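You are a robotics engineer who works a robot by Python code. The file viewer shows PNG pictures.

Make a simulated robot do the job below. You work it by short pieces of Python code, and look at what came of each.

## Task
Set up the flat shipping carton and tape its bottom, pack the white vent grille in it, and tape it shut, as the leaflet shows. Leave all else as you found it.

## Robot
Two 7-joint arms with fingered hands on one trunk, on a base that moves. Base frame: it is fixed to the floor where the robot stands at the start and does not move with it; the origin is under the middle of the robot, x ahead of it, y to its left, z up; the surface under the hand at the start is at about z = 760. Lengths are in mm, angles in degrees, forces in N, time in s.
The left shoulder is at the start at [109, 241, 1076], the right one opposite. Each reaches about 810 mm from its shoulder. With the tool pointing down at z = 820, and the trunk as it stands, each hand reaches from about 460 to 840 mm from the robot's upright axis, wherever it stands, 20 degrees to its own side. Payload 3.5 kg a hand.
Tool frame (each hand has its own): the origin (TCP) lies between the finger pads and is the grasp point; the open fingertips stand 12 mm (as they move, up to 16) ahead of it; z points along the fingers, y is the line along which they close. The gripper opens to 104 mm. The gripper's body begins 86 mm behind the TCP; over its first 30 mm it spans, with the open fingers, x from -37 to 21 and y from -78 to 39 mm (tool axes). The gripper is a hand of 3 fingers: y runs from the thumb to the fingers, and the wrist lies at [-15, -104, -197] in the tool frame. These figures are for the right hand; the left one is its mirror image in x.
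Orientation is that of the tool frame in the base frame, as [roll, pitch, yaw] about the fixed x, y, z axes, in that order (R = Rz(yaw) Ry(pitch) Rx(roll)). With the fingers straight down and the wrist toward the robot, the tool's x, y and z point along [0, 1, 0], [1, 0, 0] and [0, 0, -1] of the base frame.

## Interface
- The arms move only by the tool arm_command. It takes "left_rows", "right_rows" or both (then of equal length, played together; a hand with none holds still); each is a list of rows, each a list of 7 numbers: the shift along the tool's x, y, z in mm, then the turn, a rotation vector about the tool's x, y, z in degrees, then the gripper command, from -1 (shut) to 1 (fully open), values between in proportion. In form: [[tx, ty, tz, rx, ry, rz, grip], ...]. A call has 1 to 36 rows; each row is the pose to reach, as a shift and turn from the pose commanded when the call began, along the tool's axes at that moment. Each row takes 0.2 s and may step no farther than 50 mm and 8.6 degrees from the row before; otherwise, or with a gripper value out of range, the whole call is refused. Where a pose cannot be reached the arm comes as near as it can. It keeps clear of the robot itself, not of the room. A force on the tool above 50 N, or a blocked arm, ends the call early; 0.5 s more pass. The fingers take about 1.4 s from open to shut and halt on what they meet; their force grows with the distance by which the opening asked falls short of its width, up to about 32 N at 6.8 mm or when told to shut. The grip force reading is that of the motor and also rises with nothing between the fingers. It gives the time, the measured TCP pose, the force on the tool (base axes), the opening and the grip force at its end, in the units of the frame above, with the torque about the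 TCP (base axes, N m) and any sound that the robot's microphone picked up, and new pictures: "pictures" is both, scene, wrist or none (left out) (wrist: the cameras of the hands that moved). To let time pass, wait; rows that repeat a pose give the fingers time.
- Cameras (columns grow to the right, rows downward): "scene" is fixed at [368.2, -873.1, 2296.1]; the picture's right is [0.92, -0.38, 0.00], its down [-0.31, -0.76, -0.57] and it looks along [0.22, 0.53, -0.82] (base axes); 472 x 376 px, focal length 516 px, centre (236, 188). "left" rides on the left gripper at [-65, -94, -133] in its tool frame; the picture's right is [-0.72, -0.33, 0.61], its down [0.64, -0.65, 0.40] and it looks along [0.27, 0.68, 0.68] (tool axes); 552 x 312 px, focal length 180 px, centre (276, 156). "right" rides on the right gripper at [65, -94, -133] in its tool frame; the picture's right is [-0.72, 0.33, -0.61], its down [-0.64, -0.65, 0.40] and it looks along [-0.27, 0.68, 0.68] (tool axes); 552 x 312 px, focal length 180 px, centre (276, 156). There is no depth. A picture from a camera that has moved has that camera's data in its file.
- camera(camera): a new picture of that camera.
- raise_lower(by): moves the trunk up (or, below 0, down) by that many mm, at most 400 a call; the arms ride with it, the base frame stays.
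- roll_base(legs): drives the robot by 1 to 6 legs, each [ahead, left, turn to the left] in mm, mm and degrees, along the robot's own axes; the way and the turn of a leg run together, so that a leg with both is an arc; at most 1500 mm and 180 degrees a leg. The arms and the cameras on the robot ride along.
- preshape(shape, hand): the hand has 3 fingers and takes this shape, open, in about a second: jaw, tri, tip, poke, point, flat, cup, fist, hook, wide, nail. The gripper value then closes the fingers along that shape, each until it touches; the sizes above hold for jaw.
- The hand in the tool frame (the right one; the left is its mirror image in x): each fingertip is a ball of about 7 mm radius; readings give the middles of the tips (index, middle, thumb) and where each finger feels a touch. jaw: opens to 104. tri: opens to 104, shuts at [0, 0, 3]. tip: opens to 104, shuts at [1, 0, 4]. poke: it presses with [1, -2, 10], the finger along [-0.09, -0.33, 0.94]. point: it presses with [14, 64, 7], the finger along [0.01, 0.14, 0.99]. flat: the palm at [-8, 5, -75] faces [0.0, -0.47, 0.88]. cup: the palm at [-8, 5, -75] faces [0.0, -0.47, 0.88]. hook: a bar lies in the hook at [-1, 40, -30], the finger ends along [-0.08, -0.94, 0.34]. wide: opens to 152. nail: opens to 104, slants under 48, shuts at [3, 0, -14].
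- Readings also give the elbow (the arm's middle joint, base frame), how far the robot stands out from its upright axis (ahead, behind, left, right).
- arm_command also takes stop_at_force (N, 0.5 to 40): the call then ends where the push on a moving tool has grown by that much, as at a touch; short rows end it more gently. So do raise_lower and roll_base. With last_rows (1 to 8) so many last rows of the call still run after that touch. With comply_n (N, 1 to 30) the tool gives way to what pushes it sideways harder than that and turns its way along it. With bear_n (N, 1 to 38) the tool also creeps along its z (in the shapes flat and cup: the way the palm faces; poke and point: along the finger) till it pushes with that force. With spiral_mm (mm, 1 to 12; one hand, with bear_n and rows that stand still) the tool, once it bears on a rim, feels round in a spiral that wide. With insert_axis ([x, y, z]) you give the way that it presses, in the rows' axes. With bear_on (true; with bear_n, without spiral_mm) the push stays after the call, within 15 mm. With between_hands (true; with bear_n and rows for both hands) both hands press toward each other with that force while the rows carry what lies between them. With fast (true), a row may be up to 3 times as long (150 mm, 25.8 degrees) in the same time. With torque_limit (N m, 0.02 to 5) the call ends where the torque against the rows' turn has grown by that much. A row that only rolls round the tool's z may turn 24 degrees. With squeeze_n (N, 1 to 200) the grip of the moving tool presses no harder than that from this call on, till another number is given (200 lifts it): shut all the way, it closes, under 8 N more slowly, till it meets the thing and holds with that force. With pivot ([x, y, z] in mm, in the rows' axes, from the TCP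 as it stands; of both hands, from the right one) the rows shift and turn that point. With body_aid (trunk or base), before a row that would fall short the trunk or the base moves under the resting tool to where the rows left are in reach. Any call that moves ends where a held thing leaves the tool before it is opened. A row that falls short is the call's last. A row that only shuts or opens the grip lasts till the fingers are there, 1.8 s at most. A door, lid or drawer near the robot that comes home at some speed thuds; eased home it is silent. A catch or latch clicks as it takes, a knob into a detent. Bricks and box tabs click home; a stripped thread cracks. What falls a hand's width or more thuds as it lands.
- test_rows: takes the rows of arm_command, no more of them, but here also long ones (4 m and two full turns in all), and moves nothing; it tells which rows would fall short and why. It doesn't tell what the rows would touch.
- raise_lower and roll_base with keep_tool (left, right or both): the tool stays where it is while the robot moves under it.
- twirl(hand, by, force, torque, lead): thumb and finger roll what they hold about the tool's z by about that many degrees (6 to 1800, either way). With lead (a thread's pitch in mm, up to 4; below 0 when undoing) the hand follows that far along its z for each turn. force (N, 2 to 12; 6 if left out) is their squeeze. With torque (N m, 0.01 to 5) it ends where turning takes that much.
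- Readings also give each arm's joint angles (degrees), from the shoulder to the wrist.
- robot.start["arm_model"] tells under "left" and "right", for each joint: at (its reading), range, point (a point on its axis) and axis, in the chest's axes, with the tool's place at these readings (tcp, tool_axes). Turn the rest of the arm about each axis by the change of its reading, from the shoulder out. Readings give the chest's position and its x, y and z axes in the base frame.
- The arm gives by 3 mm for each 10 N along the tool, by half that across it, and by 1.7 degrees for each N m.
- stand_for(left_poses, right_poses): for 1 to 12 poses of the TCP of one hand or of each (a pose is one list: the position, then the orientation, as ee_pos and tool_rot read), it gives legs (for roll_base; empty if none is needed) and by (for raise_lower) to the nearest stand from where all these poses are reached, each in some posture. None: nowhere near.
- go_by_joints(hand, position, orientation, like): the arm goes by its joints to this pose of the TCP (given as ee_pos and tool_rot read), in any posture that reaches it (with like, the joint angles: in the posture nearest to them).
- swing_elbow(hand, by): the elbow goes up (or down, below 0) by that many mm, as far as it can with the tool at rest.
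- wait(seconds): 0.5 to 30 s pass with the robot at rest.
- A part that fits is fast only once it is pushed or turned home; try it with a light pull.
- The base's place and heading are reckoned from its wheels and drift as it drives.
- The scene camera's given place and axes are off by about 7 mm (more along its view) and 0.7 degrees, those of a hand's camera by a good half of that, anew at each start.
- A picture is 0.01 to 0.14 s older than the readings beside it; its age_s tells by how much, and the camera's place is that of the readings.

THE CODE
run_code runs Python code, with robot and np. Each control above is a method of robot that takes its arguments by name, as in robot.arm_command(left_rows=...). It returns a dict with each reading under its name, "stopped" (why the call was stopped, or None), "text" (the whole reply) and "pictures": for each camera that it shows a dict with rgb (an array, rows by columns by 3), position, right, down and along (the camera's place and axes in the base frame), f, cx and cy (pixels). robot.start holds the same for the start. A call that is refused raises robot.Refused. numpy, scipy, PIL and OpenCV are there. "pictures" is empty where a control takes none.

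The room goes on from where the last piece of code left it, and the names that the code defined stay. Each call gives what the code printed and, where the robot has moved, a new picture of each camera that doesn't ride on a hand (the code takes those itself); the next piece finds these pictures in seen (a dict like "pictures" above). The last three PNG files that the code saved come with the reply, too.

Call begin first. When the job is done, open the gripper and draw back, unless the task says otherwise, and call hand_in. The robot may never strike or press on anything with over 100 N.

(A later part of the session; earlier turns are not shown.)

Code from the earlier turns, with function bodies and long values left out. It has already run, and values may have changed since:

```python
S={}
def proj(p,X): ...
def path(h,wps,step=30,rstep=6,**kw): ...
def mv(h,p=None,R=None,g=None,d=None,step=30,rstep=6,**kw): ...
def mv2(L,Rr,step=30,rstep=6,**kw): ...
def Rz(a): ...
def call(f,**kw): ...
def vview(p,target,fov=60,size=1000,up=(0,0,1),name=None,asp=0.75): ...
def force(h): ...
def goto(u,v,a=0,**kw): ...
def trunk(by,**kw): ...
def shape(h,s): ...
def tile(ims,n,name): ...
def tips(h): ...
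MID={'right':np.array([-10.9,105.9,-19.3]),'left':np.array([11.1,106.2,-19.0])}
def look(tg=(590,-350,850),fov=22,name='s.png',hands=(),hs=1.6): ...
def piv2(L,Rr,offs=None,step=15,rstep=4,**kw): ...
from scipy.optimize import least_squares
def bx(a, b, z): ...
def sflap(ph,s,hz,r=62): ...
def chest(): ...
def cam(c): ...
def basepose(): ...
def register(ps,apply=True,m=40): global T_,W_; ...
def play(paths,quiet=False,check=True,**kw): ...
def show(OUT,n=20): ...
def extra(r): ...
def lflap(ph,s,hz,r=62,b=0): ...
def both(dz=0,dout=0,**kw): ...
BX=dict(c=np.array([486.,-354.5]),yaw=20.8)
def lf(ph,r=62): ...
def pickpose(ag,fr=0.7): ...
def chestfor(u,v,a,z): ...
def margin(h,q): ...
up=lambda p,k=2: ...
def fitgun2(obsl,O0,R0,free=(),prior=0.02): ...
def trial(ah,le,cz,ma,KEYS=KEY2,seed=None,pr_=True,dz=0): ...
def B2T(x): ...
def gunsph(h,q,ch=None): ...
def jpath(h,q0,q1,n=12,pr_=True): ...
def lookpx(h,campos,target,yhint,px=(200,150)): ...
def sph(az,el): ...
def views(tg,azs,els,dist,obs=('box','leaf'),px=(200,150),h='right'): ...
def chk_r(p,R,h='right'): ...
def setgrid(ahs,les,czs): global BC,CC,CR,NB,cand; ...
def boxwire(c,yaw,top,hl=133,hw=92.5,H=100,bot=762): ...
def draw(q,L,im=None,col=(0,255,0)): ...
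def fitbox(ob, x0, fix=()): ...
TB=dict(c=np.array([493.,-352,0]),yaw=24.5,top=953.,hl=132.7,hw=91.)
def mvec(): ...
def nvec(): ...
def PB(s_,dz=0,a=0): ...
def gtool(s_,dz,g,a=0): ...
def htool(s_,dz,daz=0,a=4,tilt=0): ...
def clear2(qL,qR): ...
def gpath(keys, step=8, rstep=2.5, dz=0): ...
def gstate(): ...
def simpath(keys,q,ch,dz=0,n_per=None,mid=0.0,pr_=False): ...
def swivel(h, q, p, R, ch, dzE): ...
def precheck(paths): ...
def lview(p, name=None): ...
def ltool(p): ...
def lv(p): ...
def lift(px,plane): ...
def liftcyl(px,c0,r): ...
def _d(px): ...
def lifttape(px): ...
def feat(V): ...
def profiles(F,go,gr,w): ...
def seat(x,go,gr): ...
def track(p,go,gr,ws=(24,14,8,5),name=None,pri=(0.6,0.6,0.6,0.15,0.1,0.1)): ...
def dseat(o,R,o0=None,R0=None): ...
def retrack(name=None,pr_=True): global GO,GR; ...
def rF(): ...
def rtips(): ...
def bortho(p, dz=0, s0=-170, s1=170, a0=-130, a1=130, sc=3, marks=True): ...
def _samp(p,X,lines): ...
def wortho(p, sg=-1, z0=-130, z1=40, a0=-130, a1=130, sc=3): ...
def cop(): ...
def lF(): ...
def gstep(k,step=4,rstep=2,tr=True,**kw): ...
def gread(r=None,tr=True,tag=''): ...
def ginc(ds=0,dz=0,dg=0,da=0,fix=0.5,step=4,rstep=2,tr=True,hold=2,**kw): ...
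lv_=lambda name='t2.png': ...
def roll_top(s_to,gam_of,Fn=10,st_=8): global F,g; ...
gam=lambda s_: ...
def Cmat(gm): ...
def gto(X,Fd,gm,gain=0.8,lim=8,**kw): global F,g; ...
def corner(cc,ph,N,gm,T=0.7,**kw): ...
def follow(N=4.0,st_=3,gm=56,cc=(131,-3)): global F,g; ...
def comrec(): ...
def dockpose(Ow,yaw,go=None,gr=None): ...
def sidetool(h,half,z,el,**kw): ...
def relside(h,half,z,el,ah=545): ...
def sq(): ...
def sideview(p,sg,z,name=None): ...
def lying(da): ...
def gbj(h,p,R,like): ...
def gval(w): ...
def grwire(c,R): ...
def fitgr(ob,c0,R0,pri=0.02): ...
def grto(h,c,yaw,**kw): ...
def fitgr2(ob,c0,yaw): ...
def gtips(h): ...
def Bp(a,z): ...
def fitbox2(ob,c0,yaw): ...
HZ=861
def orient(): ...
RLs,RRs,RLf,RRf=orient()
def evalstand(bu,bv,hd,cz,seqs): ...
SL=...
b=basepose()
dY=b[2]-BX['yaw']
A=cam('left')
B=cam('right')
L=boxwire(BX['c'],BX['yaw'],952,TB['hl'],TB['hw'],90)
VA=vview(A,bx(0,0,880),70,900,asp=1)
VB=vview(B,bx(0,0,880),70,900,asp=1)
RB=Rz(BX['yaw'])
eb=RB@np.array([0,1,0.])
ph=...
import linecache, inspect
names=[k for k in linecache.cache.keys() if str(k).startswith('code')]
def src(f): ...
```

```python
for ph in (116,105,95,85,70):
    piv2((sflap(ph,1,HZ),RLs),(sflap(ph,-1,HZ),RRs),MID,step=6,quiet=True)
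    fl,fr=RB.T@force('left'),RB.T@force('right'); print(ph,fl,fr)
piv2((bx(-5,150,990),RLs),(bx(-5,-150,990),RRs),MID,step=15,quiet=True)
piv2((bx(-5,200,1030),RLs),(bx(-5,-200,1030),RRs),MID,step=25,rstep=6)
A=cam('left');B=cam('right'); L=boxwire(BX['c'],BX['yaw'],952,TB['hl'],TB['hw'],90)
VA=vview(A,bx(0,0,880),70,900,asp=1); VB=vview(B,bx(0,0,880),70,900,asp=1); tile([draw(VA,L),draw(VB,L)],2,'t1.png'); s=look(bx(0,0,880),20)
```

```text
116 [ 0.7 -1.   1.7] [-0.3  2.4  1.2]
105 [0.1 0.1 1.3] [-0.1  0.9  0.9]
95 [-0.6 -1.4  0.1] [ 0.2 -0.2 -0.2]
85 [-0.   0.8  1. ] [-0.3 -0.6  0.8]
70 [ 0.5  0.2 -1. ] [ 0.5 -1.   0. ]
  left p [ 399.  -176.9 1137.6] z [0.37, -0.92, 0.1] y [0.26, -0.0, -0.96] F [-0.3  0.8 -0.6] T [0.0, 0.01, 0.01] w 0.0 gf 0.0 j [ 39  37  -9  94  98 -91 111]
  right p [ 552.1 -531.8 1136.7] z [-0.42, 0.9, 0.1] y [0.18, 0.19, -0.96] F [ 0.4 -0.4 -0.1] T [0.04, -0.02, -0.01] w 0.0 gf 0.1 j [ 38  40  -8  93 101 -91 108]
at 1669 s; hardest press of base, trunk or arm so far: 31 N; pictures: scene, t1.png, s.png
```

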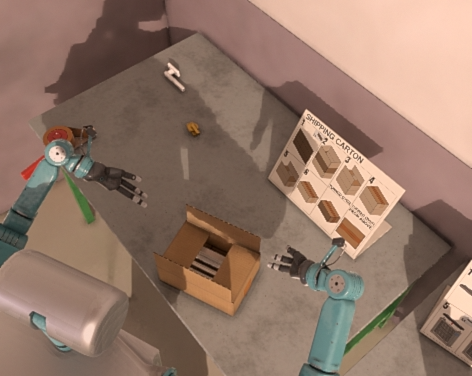

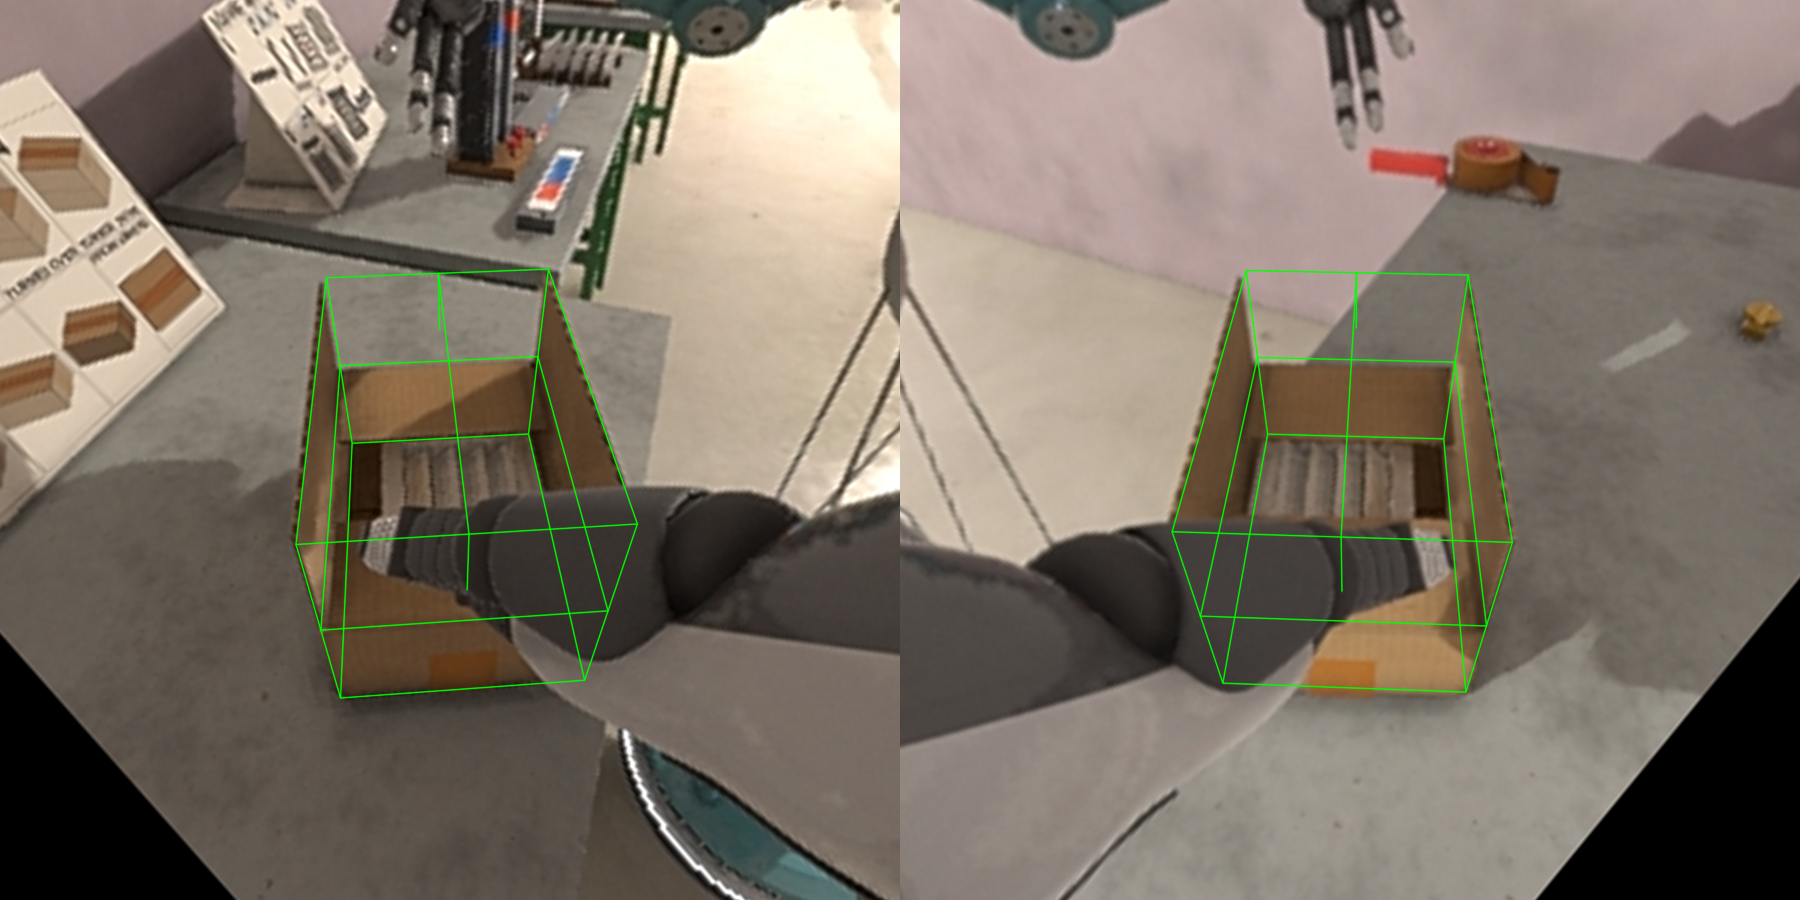

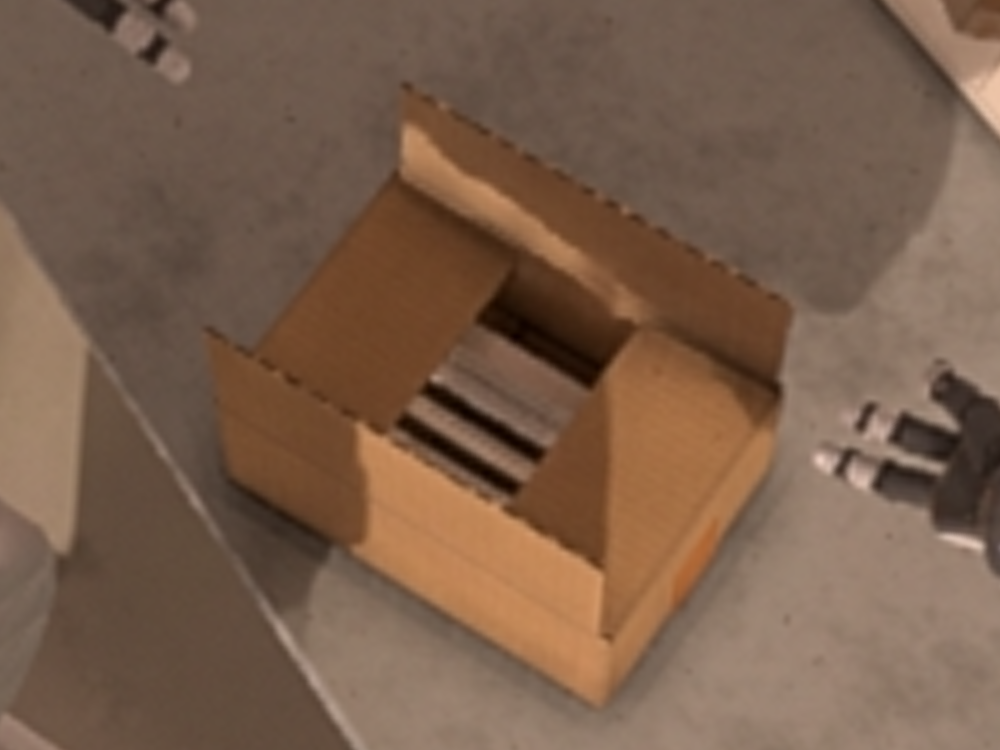

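```python
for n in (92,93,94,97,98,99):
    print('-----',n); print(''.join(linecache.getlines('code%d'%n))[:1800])
print(basepose(), chest()[0], S.get('stands out'), [k for k in S.keys()])
for st_ in [(10,-215,-15,1250),(0,-215,-15,1200),(0,-260,-10,1250),(0,-300,-5,1250),(0,-350,0,1250),(0,-215,-15,1270),(-20,-215,-15,1250)]:
    print(st_, evalstand(*st_,SL))
```

```text
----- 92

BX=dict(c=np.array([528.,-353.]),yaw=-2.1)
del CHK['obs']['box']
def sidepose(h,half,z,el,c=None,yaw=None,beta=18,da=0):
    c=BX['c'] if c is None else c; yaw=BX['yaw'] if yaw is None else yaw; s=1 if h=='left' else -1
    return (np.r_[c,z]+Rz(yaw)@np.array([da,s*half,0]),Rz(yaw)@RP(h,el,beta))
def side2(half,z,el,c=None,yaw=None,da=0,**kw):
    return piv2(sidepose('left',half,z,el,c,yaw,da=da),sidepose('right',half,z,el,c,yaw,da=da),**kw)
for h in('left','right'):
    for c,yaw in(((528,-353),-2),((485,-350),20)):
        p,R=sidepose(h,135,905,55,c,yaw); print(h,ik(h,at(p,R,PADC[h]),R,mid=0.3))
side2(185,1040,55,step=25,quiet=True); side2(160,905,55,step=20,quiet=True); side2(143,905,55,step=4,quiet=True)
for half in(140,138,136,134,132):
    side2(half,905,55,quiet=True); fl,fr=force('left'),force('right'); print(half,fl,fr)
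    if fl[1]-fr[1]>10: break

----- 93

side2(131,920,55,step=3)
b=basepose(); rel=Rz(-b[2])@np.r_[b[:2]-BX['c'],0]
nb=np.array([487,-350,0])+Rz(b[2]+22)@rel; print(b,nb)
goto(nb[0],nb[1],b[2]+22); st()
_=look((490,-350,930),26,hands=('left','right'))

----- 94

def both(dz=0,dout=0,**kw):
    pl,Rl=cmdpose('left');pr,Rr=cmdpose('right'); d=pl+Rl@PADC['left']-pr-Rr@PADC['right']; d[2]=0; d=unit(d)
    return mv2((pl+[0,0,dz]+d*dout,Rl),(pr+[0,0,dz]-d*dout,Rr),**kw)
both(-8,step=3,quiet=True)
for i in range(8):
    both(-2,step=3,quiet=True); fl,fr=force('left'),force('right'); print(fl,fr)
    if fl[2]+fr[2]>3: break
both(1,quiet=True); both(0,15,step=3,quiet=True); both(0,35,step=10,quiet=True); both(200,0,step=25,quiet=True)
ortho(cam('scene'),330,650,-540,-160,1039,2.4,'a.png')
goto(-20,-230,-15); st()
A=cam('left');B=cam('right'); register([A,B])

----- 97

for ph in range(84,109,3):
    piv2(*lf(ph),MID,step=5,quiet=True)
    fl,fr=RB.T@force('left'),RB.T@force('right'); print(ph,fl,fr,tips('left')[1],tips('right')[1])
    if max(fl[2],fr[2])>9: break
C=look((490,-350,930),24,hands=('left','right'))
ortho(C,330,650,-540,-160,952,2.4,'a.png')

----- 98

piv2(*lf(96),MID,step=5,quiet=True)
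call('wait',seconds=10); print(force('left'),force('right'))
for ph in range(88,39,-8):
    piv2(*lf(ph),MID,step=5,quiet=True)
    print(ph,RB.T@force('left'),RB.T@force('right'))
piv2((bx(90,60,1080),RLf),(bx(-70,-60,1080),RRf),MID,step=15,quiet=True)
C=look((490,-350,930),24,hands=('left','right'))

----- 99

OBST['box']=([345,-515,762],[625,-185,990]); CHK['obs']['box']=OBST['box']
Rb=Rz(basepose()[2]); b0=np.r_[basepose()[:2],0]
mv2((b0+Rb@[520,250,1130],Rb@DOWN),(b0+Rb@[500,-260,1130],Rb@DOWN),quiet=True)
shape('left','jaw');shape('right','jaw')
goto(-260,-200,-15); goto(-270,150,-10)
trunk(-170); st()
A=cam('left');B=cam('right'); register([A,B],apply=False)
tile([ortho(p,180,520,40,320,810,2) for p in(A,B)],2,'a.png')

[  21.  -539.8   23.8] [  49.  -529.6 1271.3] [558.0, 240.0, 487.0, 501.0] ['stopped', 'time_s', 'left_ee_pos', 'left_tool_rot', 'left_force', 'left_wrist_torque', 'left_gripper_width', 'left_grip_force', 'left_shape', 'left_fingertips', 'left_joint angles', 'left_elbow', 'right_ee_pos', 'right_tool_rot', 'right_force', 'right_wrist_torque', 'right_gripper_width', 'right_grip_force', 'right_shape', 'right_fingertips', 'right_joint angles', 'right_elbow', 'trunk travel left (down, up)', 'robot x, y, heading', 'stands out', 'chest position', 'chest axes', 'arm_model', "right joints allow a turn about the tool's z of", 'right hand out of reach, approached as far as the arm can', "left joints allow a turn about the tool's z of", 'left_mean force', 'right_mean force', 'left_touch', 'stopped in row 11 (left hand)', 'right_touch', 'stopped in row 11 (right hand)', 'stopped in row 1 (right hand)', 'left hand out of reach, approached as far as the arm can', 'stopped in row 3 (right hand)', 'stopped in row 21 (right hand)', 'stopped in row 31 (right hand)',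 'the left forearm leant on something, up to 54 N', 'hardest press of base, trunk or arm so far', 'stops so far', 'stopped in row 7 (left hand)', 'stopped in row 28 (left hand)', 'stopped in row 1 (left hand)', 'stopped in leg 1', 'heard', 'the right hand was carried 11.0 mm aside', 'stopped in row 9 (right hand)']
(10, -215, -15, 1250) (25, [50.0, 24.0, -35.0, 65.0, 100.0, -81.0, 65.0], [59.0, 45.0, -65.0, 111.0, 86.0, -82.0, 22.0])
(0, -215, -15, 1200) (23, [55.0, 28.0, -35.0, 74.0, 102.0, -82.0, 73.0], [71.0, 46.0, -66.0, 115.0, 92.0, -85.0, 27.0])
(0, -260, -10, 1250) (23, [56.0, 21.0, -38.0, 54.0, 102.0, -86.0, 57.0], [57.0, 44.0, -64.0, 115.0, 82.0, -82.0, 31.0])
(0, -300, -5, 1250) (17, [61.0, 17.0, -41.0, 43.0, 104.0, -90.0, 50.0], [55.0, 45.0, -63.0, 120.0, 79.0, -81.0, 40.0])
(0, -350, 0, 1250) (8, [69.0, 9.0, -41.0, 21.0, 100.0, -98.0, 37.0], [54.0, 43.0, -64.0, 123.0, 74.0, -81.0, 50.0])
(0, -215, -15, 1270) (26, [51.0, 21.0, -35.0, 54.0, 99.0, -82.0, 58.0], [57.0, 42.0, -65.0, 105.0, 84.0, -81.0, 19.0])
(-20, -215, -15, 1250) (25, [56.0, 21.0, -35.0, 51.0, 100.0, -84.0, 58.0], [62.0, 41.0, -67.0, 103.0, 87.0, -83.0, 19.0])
at 1669 s; hardest press of base, trunk or arm so far: 31 N; pictures: none, as the robot has not moved
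```

```python
piv2((bx(-5,200,1070),RLs),(bx(-5,-200,1070),RRs),MID,step=25,rstep=6,quiet=True)
goto(-10,-400,10); goto(5,-215,-15)
A=cam('left');B=cam('right'); register([A,B],m=60)
trunk(1250-chest()[0][2])
piv2((bx(125,60,1060),RLf),(bx(-125,-60,1060),RRf),MID,step=20,rstep=6)
A=cam('left');B=cam('right'); register([A,B],m=60,apply=False); L=boxwire(BX['c'],BX['yaw'],952,TB['hl'],TB['hw'],90)
VA=vview(A,bx(0,0,880),70,900,asp=1); VB=vview(B,bx(0,0,880),70,900,asp=1); tile([draw(VA,L),draw(VB,L)],2,'t1.png'); s=look(bx(0,0,880),20)
```

```text
base [ -10.  -399.6    9.6]
base [   6.5 -213.1  -16.7]
register n [21, 58] shift [5.45, -9.27, 2.33] sd [0.41, 3.48, 0.21] med px 0.63
chest [  50.2 -232.6 1250.8] [-346.0, 408.0]
  left p [ 535.3 -221.7 1153.3] z [-0.65, -0.76, 0.02] y [0.41, -0.37, -0.83] F [-0.   0.4  0.4] T [-0.01, 0.02, 0.04] w 0.0 gf 0.2 j [ 59  30 -23  77 102 -96  81]
  right p [ 312.  -494.3 1095.2] z [-0.57, 0.11, -0.81] y [0.73, 0.51, -0.45] F [-1.2  0.1  0. ] T [0.02, -0.01, 0.01] w 0.0 gf 0.1 j [  69   49  -47  112  100 -102   25]
register n [7, 70] shift [-6.29, -3.59, 0.25] sd [0.68, 3.05, 0.18] med px 0.39
at 1681 s; hardest press of base, trunk or arm so far: 31 N; pictures: scene, t1.png, s.png
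```

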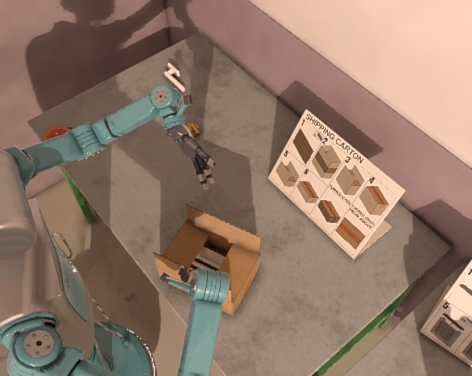

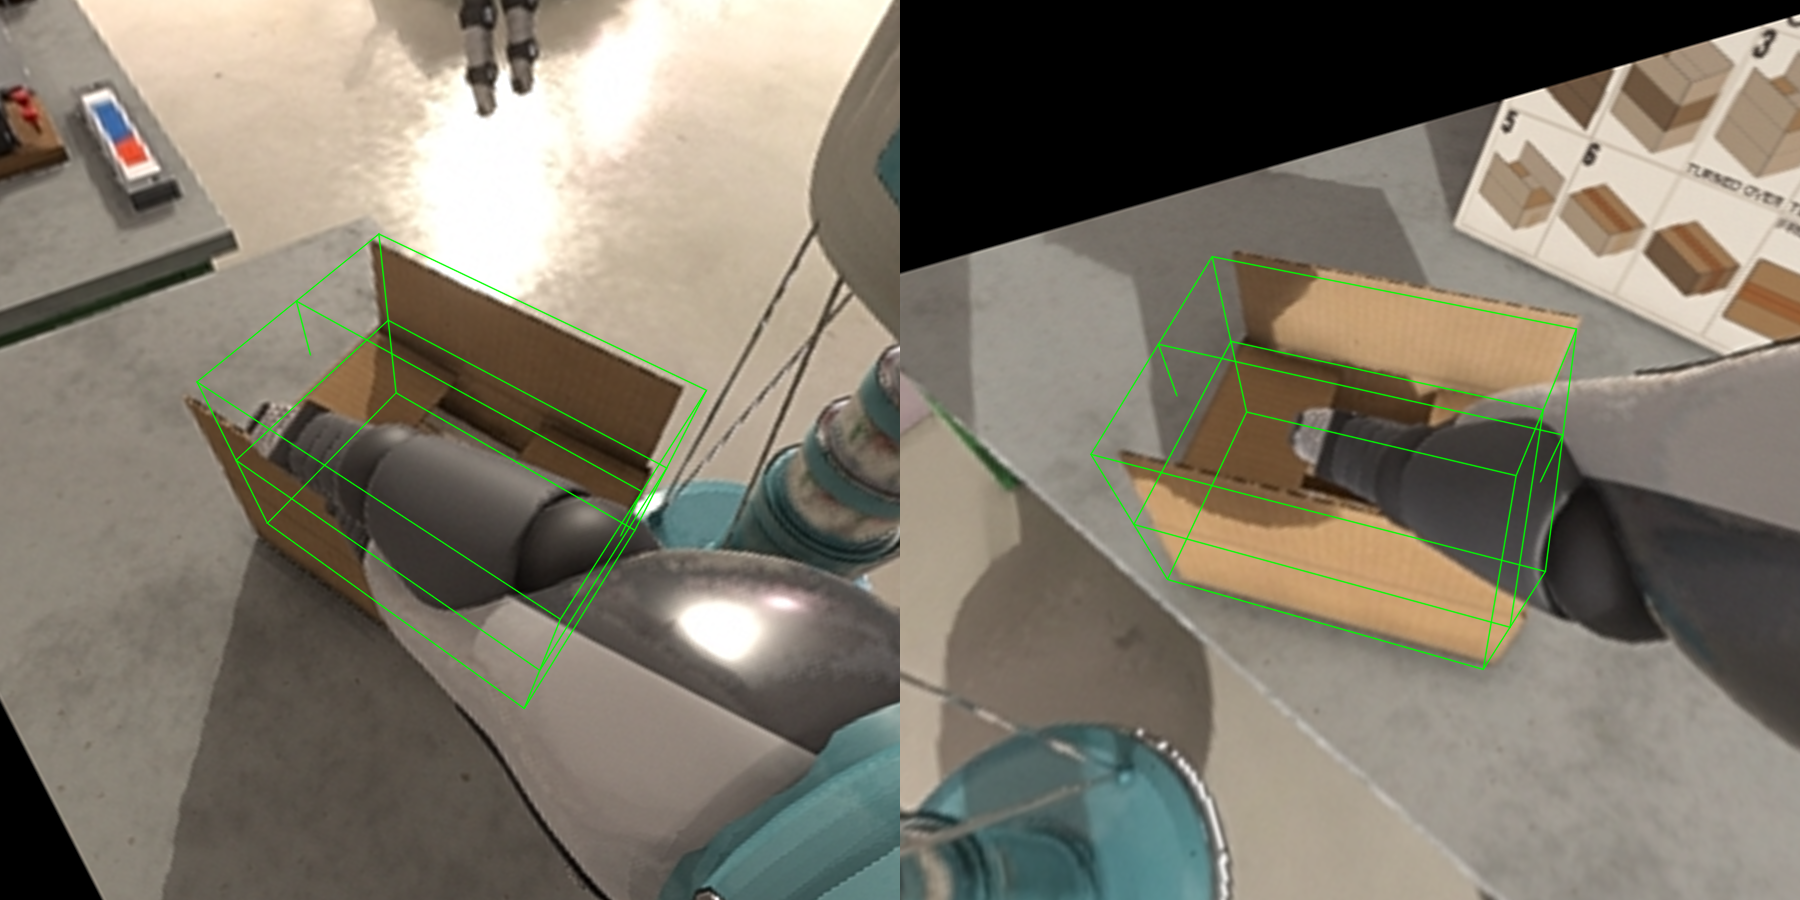

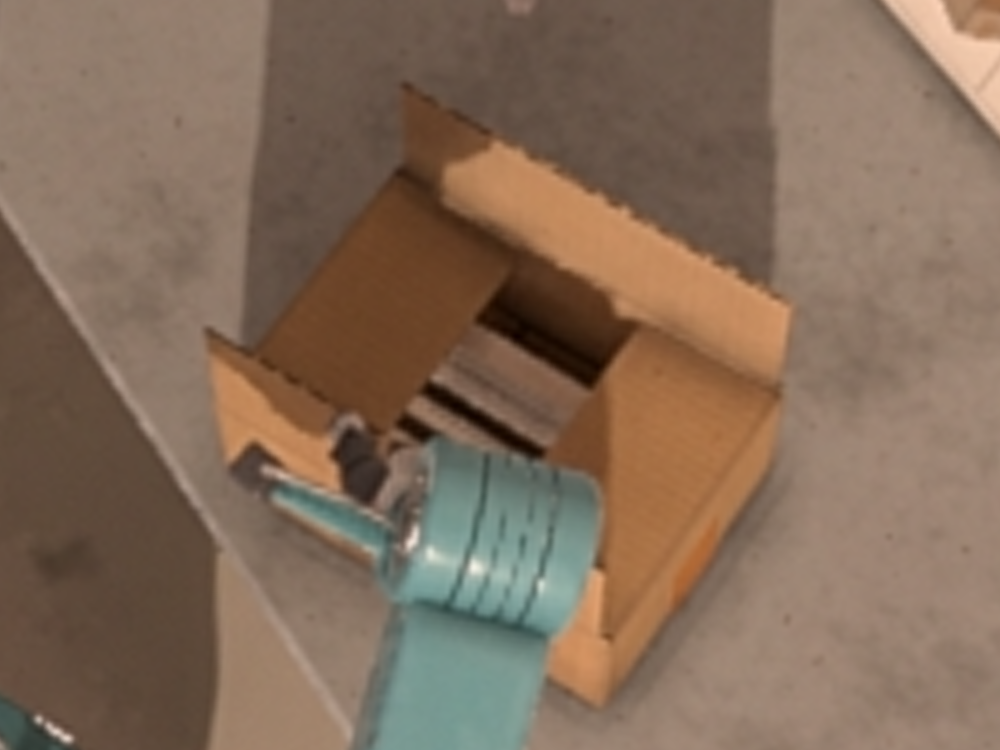

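```python
hw,hl=91,132.7
ob=[(VA,(hw,-hl,92),(186,398)),(VA,(-hw,-hl,92),(374,243)),(VA,(-hw,hl,92),(684,386)),(VA,(hw,-hl,-98),(257,535)),
    (VB,(hw,hl,92),(334,253)),(VB,(hw,-hl,92),(681,317)),(VB,(-hw,hl,92),(220,452)),(VB,(-hw,-hl,-98),(597,662))]
def fitbox3(ob,c0,yaw):
    rs=lambda x: np.concatenate([(proj(q,np.r_[c0,860]+[x[0],x[1],x[3]]+Rz(yaw+x[2])@np.array(k,float))-px)*np.linalg.norm(np.r_[c0,860]-q['position'])/q['f'] for q,k,px in ob]+[[x[3]*0.5]])
    s_=least_squares(rs,np.zeros(4),loss='soft_l1'); print(np.round(s_.fun,1),np.round(s_.x,1)); return c0+s_.x[:2],yaw+s_.x[2]
c_,y_=fitbox3(ob,BX['c'],BX['yaw']); print(c_,y_)
L=boxwire(c_,y_,952,TB['hl'],TB['hw'],90); tile([draw(VA,L),draw(VB,L)],2,'t1.png')
```

```text
[ -6.8  -1.1 -12.4  -0.1   1.3   5.5  -3.   -0.6  -9.8   2.1   0.8   1.7  -5.9   0.3  -0.2  -4.7  -1.9] [12.2 -2.1  1.7 -3.9]
[ 506.4 -348.4] 25.201164383740437
at 1681 s; hardest press of base, trunk or arm so far: 31 N; pictures: t1.png
```

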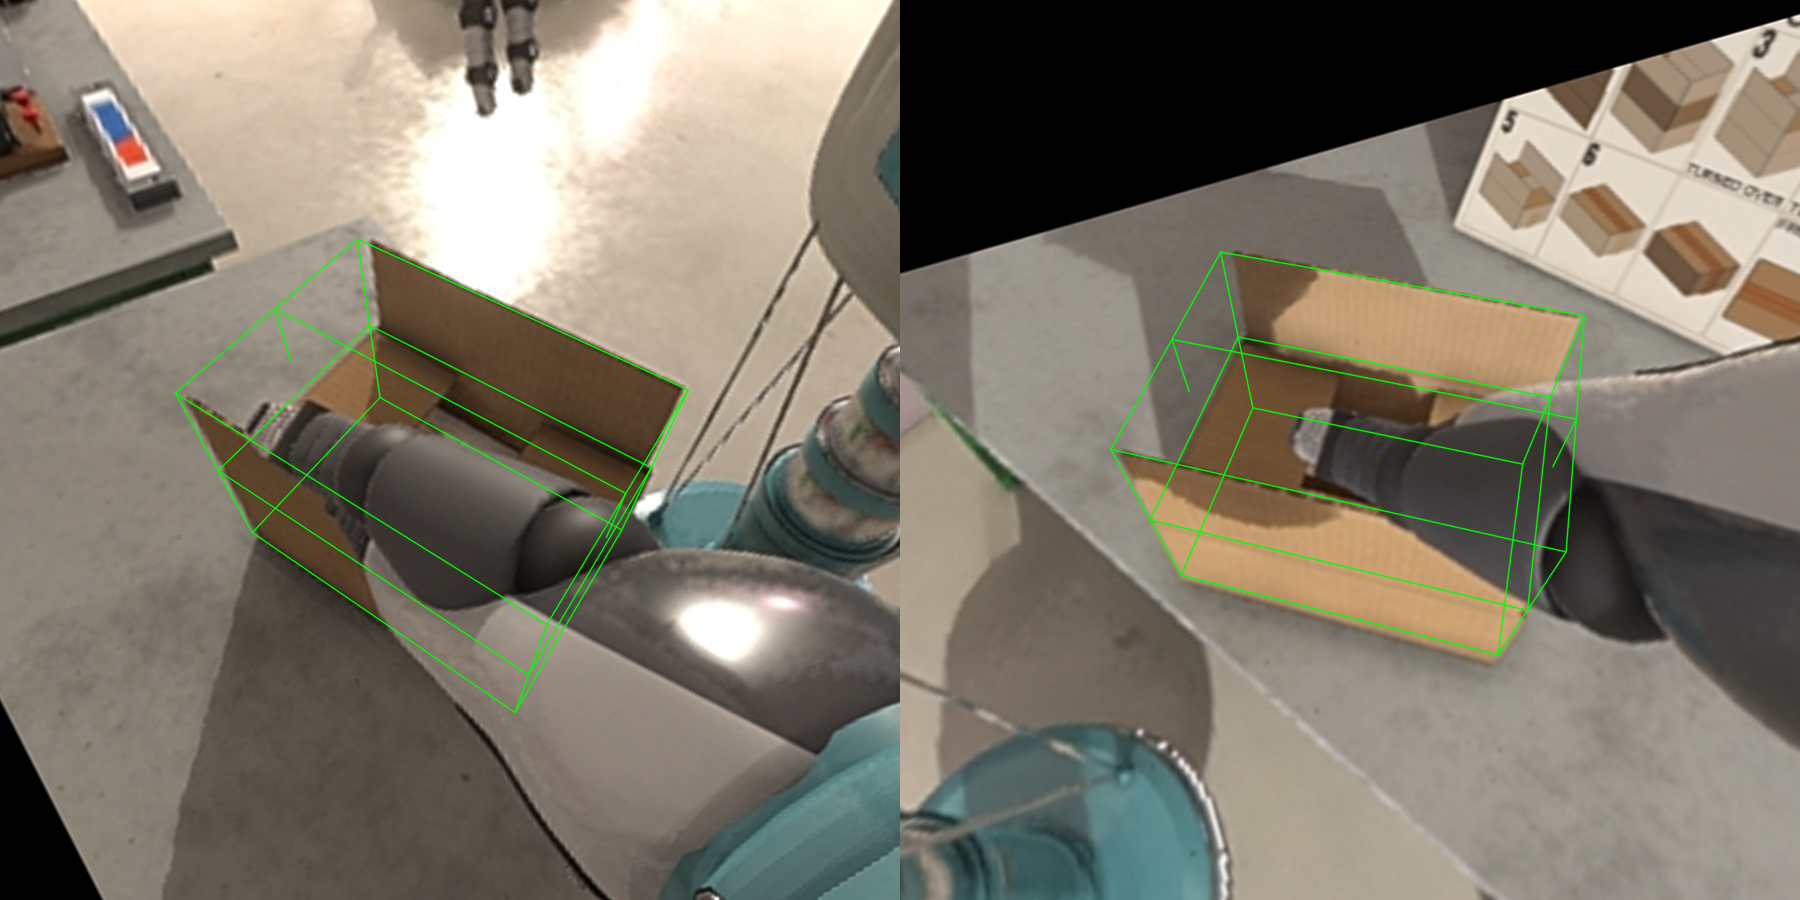

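```python
BX=dict(c=np.array(c_),yaw=float(y_)); RB=Rz(BX['yaw']); RLs,RRs,RLf,RRf=orient()
def lf(ph,r=62): return (lflap(ph,1,HZ,r,b=8),RLf),(lflap(ph,-1,HZ,r,b=-12),RRf)
piv2((bx(125,20,1010),RLf),(bx(-125,-30,1010),RRf),MID,step=20,rstep=6,quiet=True)
piv2((bx(118,8,924),RLf),(bx(-118,-12,924),RRf),MID,step=12,quiet=True)
print(force('left'),force('right'))
for ph in range(0,81,8):
    piv2(*lf(ph),MID,step=5,quiet=True)
    fl,fr=RB.T@force('left'),RB.T@force('right'); print(ph,fl,fr,RB.T@(tips('left')[1]-lf(ph)[0][0]),RB.T@(tips('right')[1]-lf(ph)[1][0]))
    if max(np.linalg.norm(fl),np.linalg.norm(fr))>13: break
_=look(bx(0,0,860),22,hands=('left','right'))
```

```text
[-0.1 -0.8  0.4] [ 0.   0.  -0.4]
0 [-0.6 -0.6  0.4] [ 0.2 -0.  -0.6] [-0.8 -0.4  1.5] [-5.6 -0.1 -2.7]
8 [ 3.   1.1 -0.6] [-3.7  0.1 -1.6] [ 3.  1. -1.] [-2.8 -0.1  0.9]
16 [ 3.4  0.5 -0.9] [-6.2 -0.9  2.2] [8.1 1.3 0.6] [-3.7  0.1 -2.3]
24 [ 5.8  1.1 -0.7] [-8.2 -1.3 -1.2] [7.7 0.2 1.9] [-3.2 -0.2 -3.2]
32 [7.9 0.4 0. ] [-9.2 -0.9  1.7] [8.8 0.5 1.5] [-4.2  1.3 -0.9]
40 [8.2 0.9 1.3] [-5.9  0.1  2.5] [8.7 1.7 0.4] [ 3.6 -0.   1.6]
48 [ 7.1 -0.4  3.1] [-4.1 -0.3  3.4] [8.6 0.8 3.6] [1.4 2.8 2.8]
56 [7.1 0.5 3.8] [-4.5  0.1  4.1] [4.7 0.2 6.4] [0.3 2.2 0.4]
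64 [4.8 0.6 4.2] [-3.4  0.3  3.7] [3.4 0.7 4.6] [-0.2  0.9  1.9]
72 [4.5 0.7 4.9] [-3.1 -0.1  3.9] [6.8 0.6 6.7] [5.2 0.7 5. ]
80 [3.3 1.3 4.8] [-2.   0.6  3.8] [-0.2 -0.6  5.5] [ 4.3 -0.6  3.9]
at 1697 s; hardest press of base, trunk or arm so far: 31 N; pictures: scene, s.png, h.png
```

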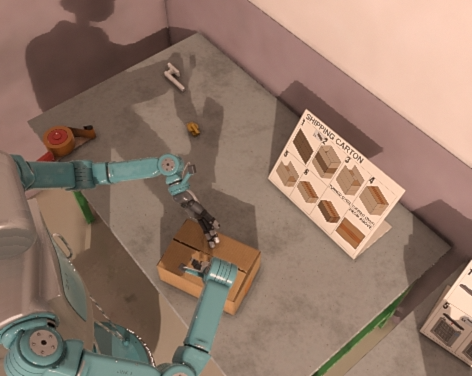

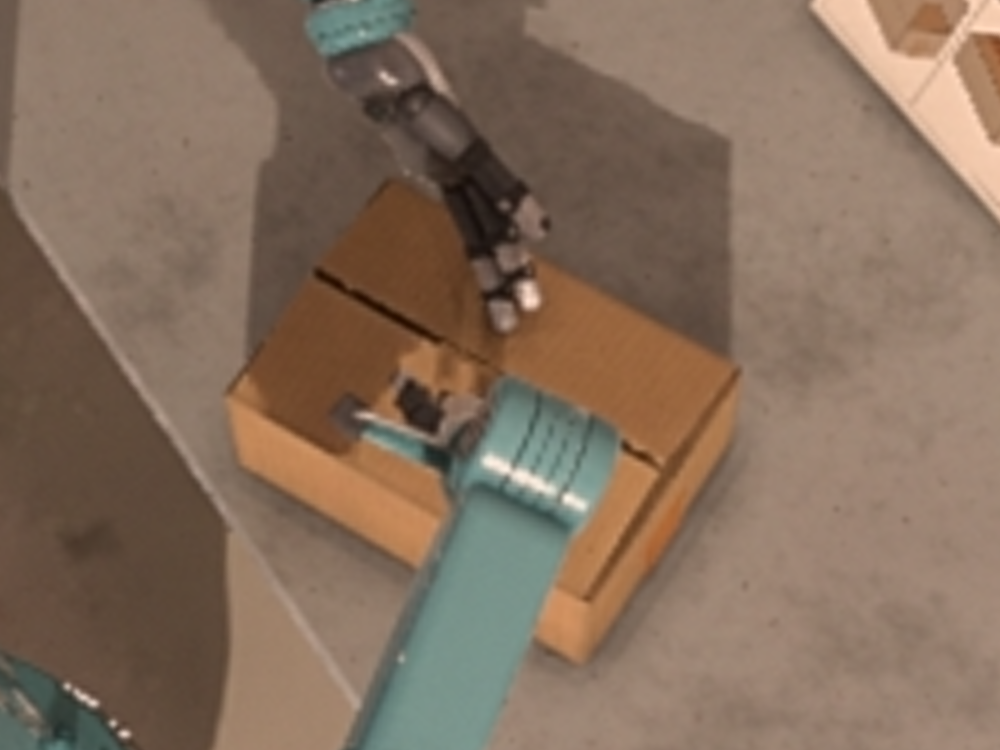

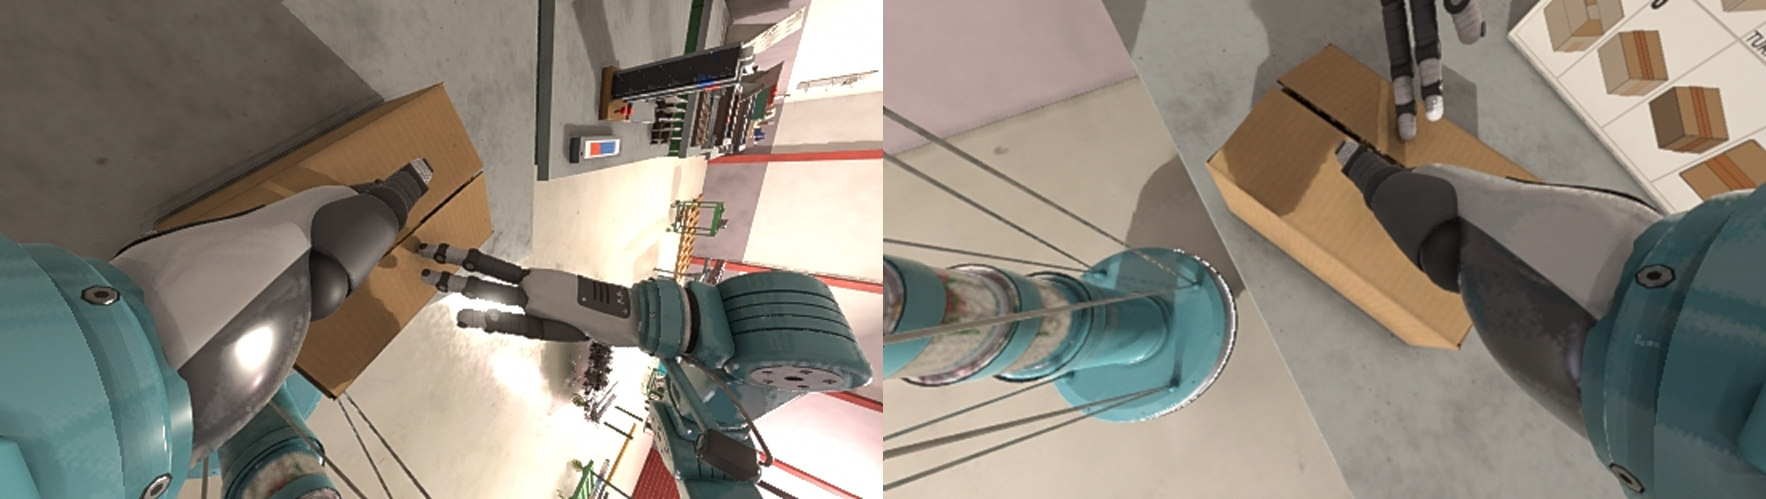

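```python
for ph in range(84,109,3):
    piv2(*lf(ph),MID,step=5,quiet=True)
    fl,fr=RB.T@force('left'),RB.T@force('right'); print(ph,fl,fr,tips('left')[1],tips('right')[1])
    if max(fl[2],fr[2])>9: break
C=look(bx(0,0,860),22,hands=('left','right'))
```

```text
84 [ 1.5 -0.2  4.3] [-0.1 -0.   4.3] [ 530.7 -329.6  883.3] [ 489.1 -370.7  881.5]
87 [ 1.  -2.4  3.4] [0.3 0.1 5.2] [ 530.2 -327.9  877.8] [ 490.7 -368.3  878.4]
90 [-0.2 -0.7  5. ] [ 0.6 -0.5  5. ] [ 529.9 -327.7  874.6] [ 488.2 -369.5  874.8]
93 [1.7 1.9 6.8] [ 2.  -1.5  4.6] [ 529.2 -328.4  873.2] [ 486.9 -368.9  869.5]
96 [ 1.   3.3 10.7] [-0.7 -1.1  8.5] [ 529.2 -331.   873.9] [ 487.1 -369.3  869.5]
at 1700 s; hardest press of base, trunk or arm so far: 31 N; pictures: scene, s.png, h.png
```

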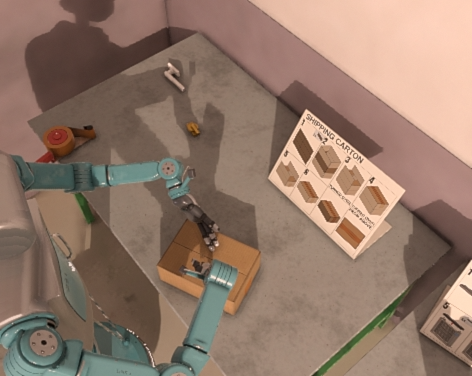

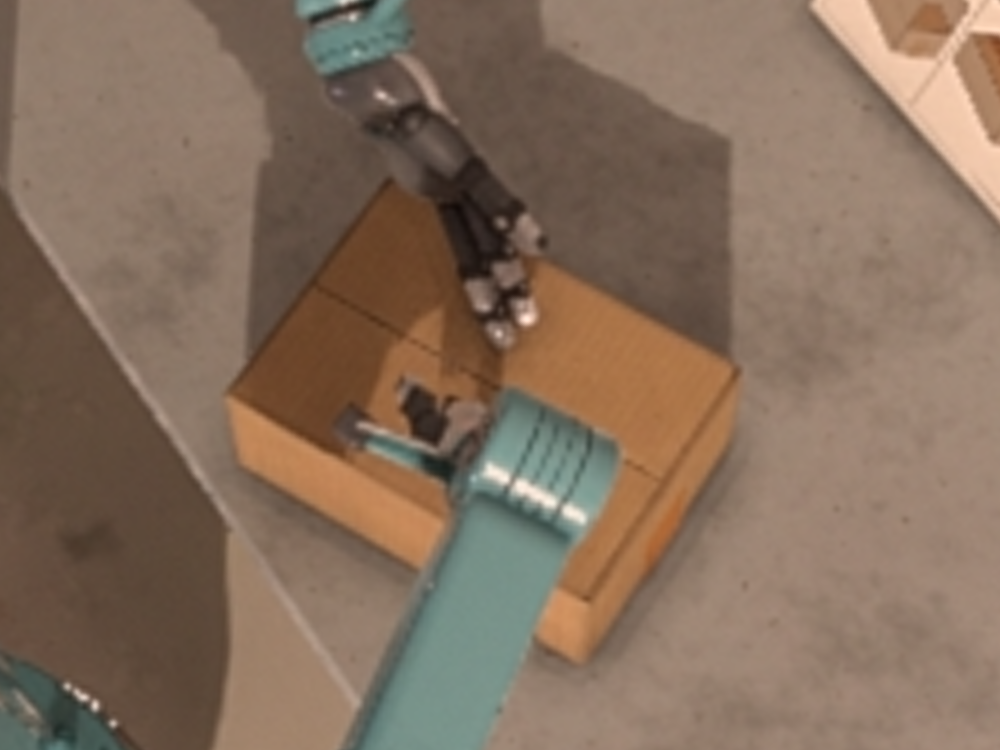

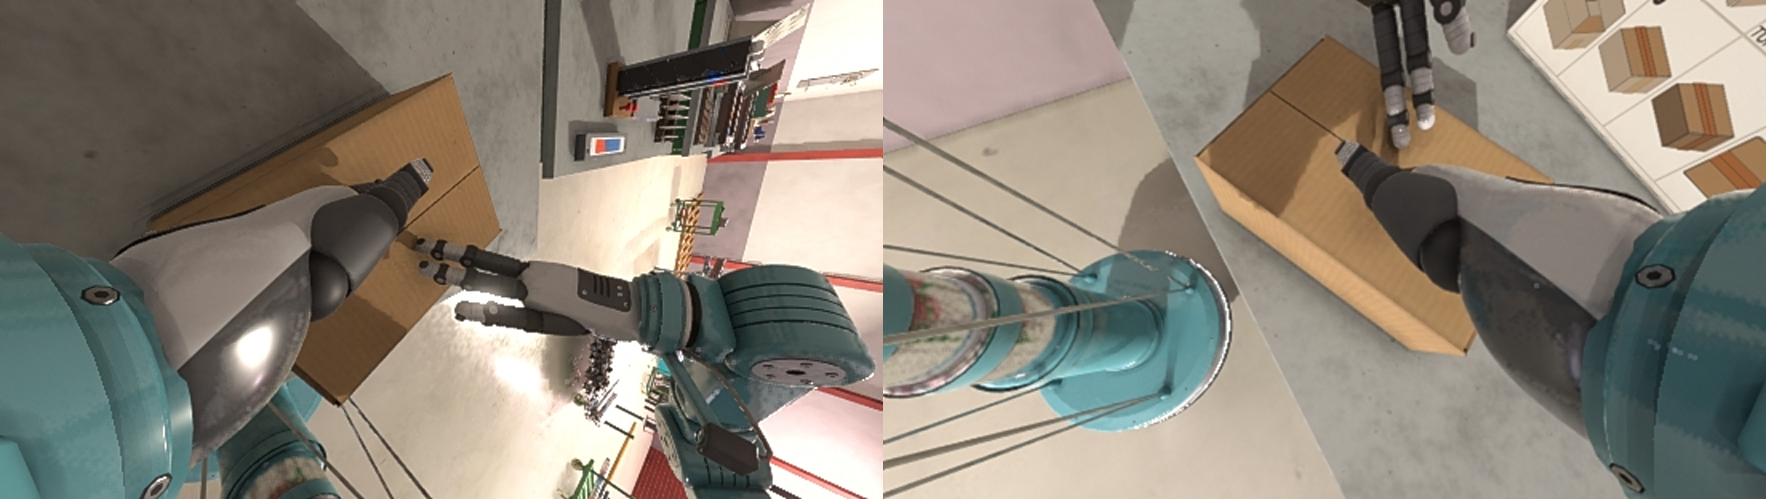

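```python
SC_closed=C
call('wait',seconds=10); print(force('left'),force('right'))
for ph in range(88,39,-8):
    piv2(*lf(ph),MID,step=5,quiet=True)
    print(ph,RB.T@force('left'),RB.T@force('right'))
piv2((bx(90,60,1000),RLf),(bx(-70,-60,1000),RRf),MID,step=15,quiet=True)
C=look(bx(0,0,860),22,hands=('left','right'))
ks=sorted([k for k in linecache.cache if k.startswith('code')],key=lambda k:int(k[4:]))
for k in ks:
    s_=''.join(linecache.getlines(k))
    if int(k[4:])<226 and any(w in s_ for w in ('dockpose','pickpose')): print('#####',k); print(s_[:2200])
```

```text
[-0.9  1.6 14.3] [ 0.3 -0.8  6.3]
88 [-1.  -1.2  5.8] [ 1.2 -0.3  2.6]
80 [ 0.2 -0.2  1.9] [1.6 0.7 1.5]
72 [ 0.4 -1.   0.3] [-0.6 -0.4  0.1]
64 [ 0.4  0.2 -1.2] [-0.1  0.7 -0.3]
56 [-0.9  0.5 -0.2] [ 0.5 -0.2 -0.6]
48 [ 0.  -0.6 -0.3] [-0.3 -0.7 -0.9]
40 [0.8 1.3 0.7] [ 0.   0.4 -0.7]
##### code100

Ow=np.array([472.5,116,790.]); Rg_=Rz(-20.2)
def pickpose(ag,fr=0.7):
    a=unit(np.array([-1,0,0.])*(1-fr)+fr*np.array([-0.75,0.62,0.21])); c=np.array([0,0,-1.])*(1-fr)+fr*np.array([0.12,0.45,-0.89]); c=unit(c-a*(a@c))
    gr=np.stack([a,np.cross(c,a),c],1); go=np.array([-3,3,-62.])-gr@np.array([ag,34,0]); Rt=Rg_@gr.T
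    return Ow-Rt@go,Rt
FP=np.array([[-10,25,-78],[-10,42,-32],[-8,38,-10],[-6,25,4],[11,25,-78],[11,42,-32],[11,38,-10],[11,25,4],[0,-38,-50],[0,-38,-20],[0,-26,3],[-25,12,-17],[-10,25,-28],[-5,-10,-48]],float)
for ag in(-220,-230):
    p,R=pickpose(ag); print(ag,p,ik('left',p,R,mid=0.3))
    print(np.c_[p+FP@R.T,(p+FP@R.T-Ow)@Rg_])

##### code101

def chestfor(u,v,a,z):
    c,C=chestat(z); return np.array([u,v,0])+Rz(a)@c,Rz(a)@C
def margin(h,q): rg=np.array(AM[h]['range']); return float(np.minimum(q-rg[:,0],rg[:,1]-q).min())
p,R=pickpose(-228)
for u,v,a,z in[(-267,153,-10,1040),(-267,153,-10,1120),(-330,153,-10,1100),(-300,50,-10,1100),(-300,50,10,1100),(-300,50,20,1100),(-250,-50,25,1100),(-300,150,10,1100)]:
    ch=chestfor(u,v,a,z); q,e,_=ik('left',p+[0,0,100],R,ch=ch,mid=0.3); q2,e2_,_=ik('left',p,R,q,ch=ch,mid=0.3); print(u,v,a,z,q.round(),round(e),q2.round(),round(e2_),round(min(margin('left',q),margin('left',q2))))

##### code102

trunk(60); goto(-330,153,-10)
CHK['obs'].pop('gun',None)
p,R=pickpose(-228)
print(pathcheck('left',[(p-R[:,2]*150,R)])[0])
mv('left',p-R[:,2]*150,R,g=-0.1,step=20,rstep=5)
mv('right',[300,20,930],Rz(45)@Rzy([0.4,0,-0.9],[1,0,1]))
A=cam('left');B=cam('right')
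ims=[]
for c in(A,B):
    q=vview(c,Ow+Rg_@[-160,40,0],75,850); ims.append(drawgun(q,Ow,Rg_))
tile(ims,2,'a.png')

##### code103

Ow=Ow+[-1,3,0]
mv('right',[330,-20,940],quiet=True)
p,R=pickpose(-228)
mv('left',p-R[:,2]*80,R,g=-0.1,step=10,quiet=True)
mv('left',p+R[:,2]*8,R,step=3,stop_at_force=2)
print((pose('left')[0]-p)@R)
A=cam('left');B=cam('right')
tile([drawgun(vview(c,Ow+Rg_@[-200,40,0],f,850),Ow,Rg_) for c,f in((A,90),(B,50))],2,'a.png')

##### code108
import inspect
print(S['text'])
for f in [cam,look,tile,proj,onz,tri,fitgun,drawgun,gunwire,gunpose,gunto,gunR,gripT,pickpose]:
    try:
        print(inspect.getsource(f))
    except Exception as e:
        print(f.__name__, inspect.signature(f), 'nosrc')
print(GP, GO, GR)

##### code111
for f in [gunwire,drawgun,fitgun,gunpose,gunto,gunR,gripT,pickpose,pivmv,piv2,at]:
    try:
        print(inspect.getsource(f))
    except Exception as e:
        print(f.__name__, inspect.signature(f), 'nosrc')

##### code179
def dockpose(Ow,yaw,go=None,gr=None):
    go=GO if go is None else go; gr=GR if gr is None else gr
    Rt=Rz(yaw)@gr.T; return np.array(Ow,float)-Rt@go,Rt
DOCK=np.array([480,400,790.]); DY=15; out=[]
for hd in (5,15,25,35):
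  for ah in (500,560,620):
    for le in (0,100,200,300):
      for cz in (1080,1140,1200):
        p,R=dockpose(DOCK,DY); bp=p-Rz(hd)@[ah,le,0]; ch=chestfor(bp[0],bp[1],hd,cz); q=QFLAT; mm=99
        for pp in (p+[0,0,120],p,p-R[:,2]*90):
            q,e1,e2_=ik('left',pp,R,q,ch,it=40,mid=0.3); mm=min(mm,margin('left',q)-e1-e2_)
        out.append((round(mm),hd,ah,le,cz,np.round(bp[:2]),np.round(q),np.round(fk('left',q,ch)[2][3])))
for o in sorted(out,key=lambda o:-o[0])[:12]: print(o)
at 1719 s; hardest press of base, trunk or arm so far: 31 N; pictures: scene, s.png, h.png
```

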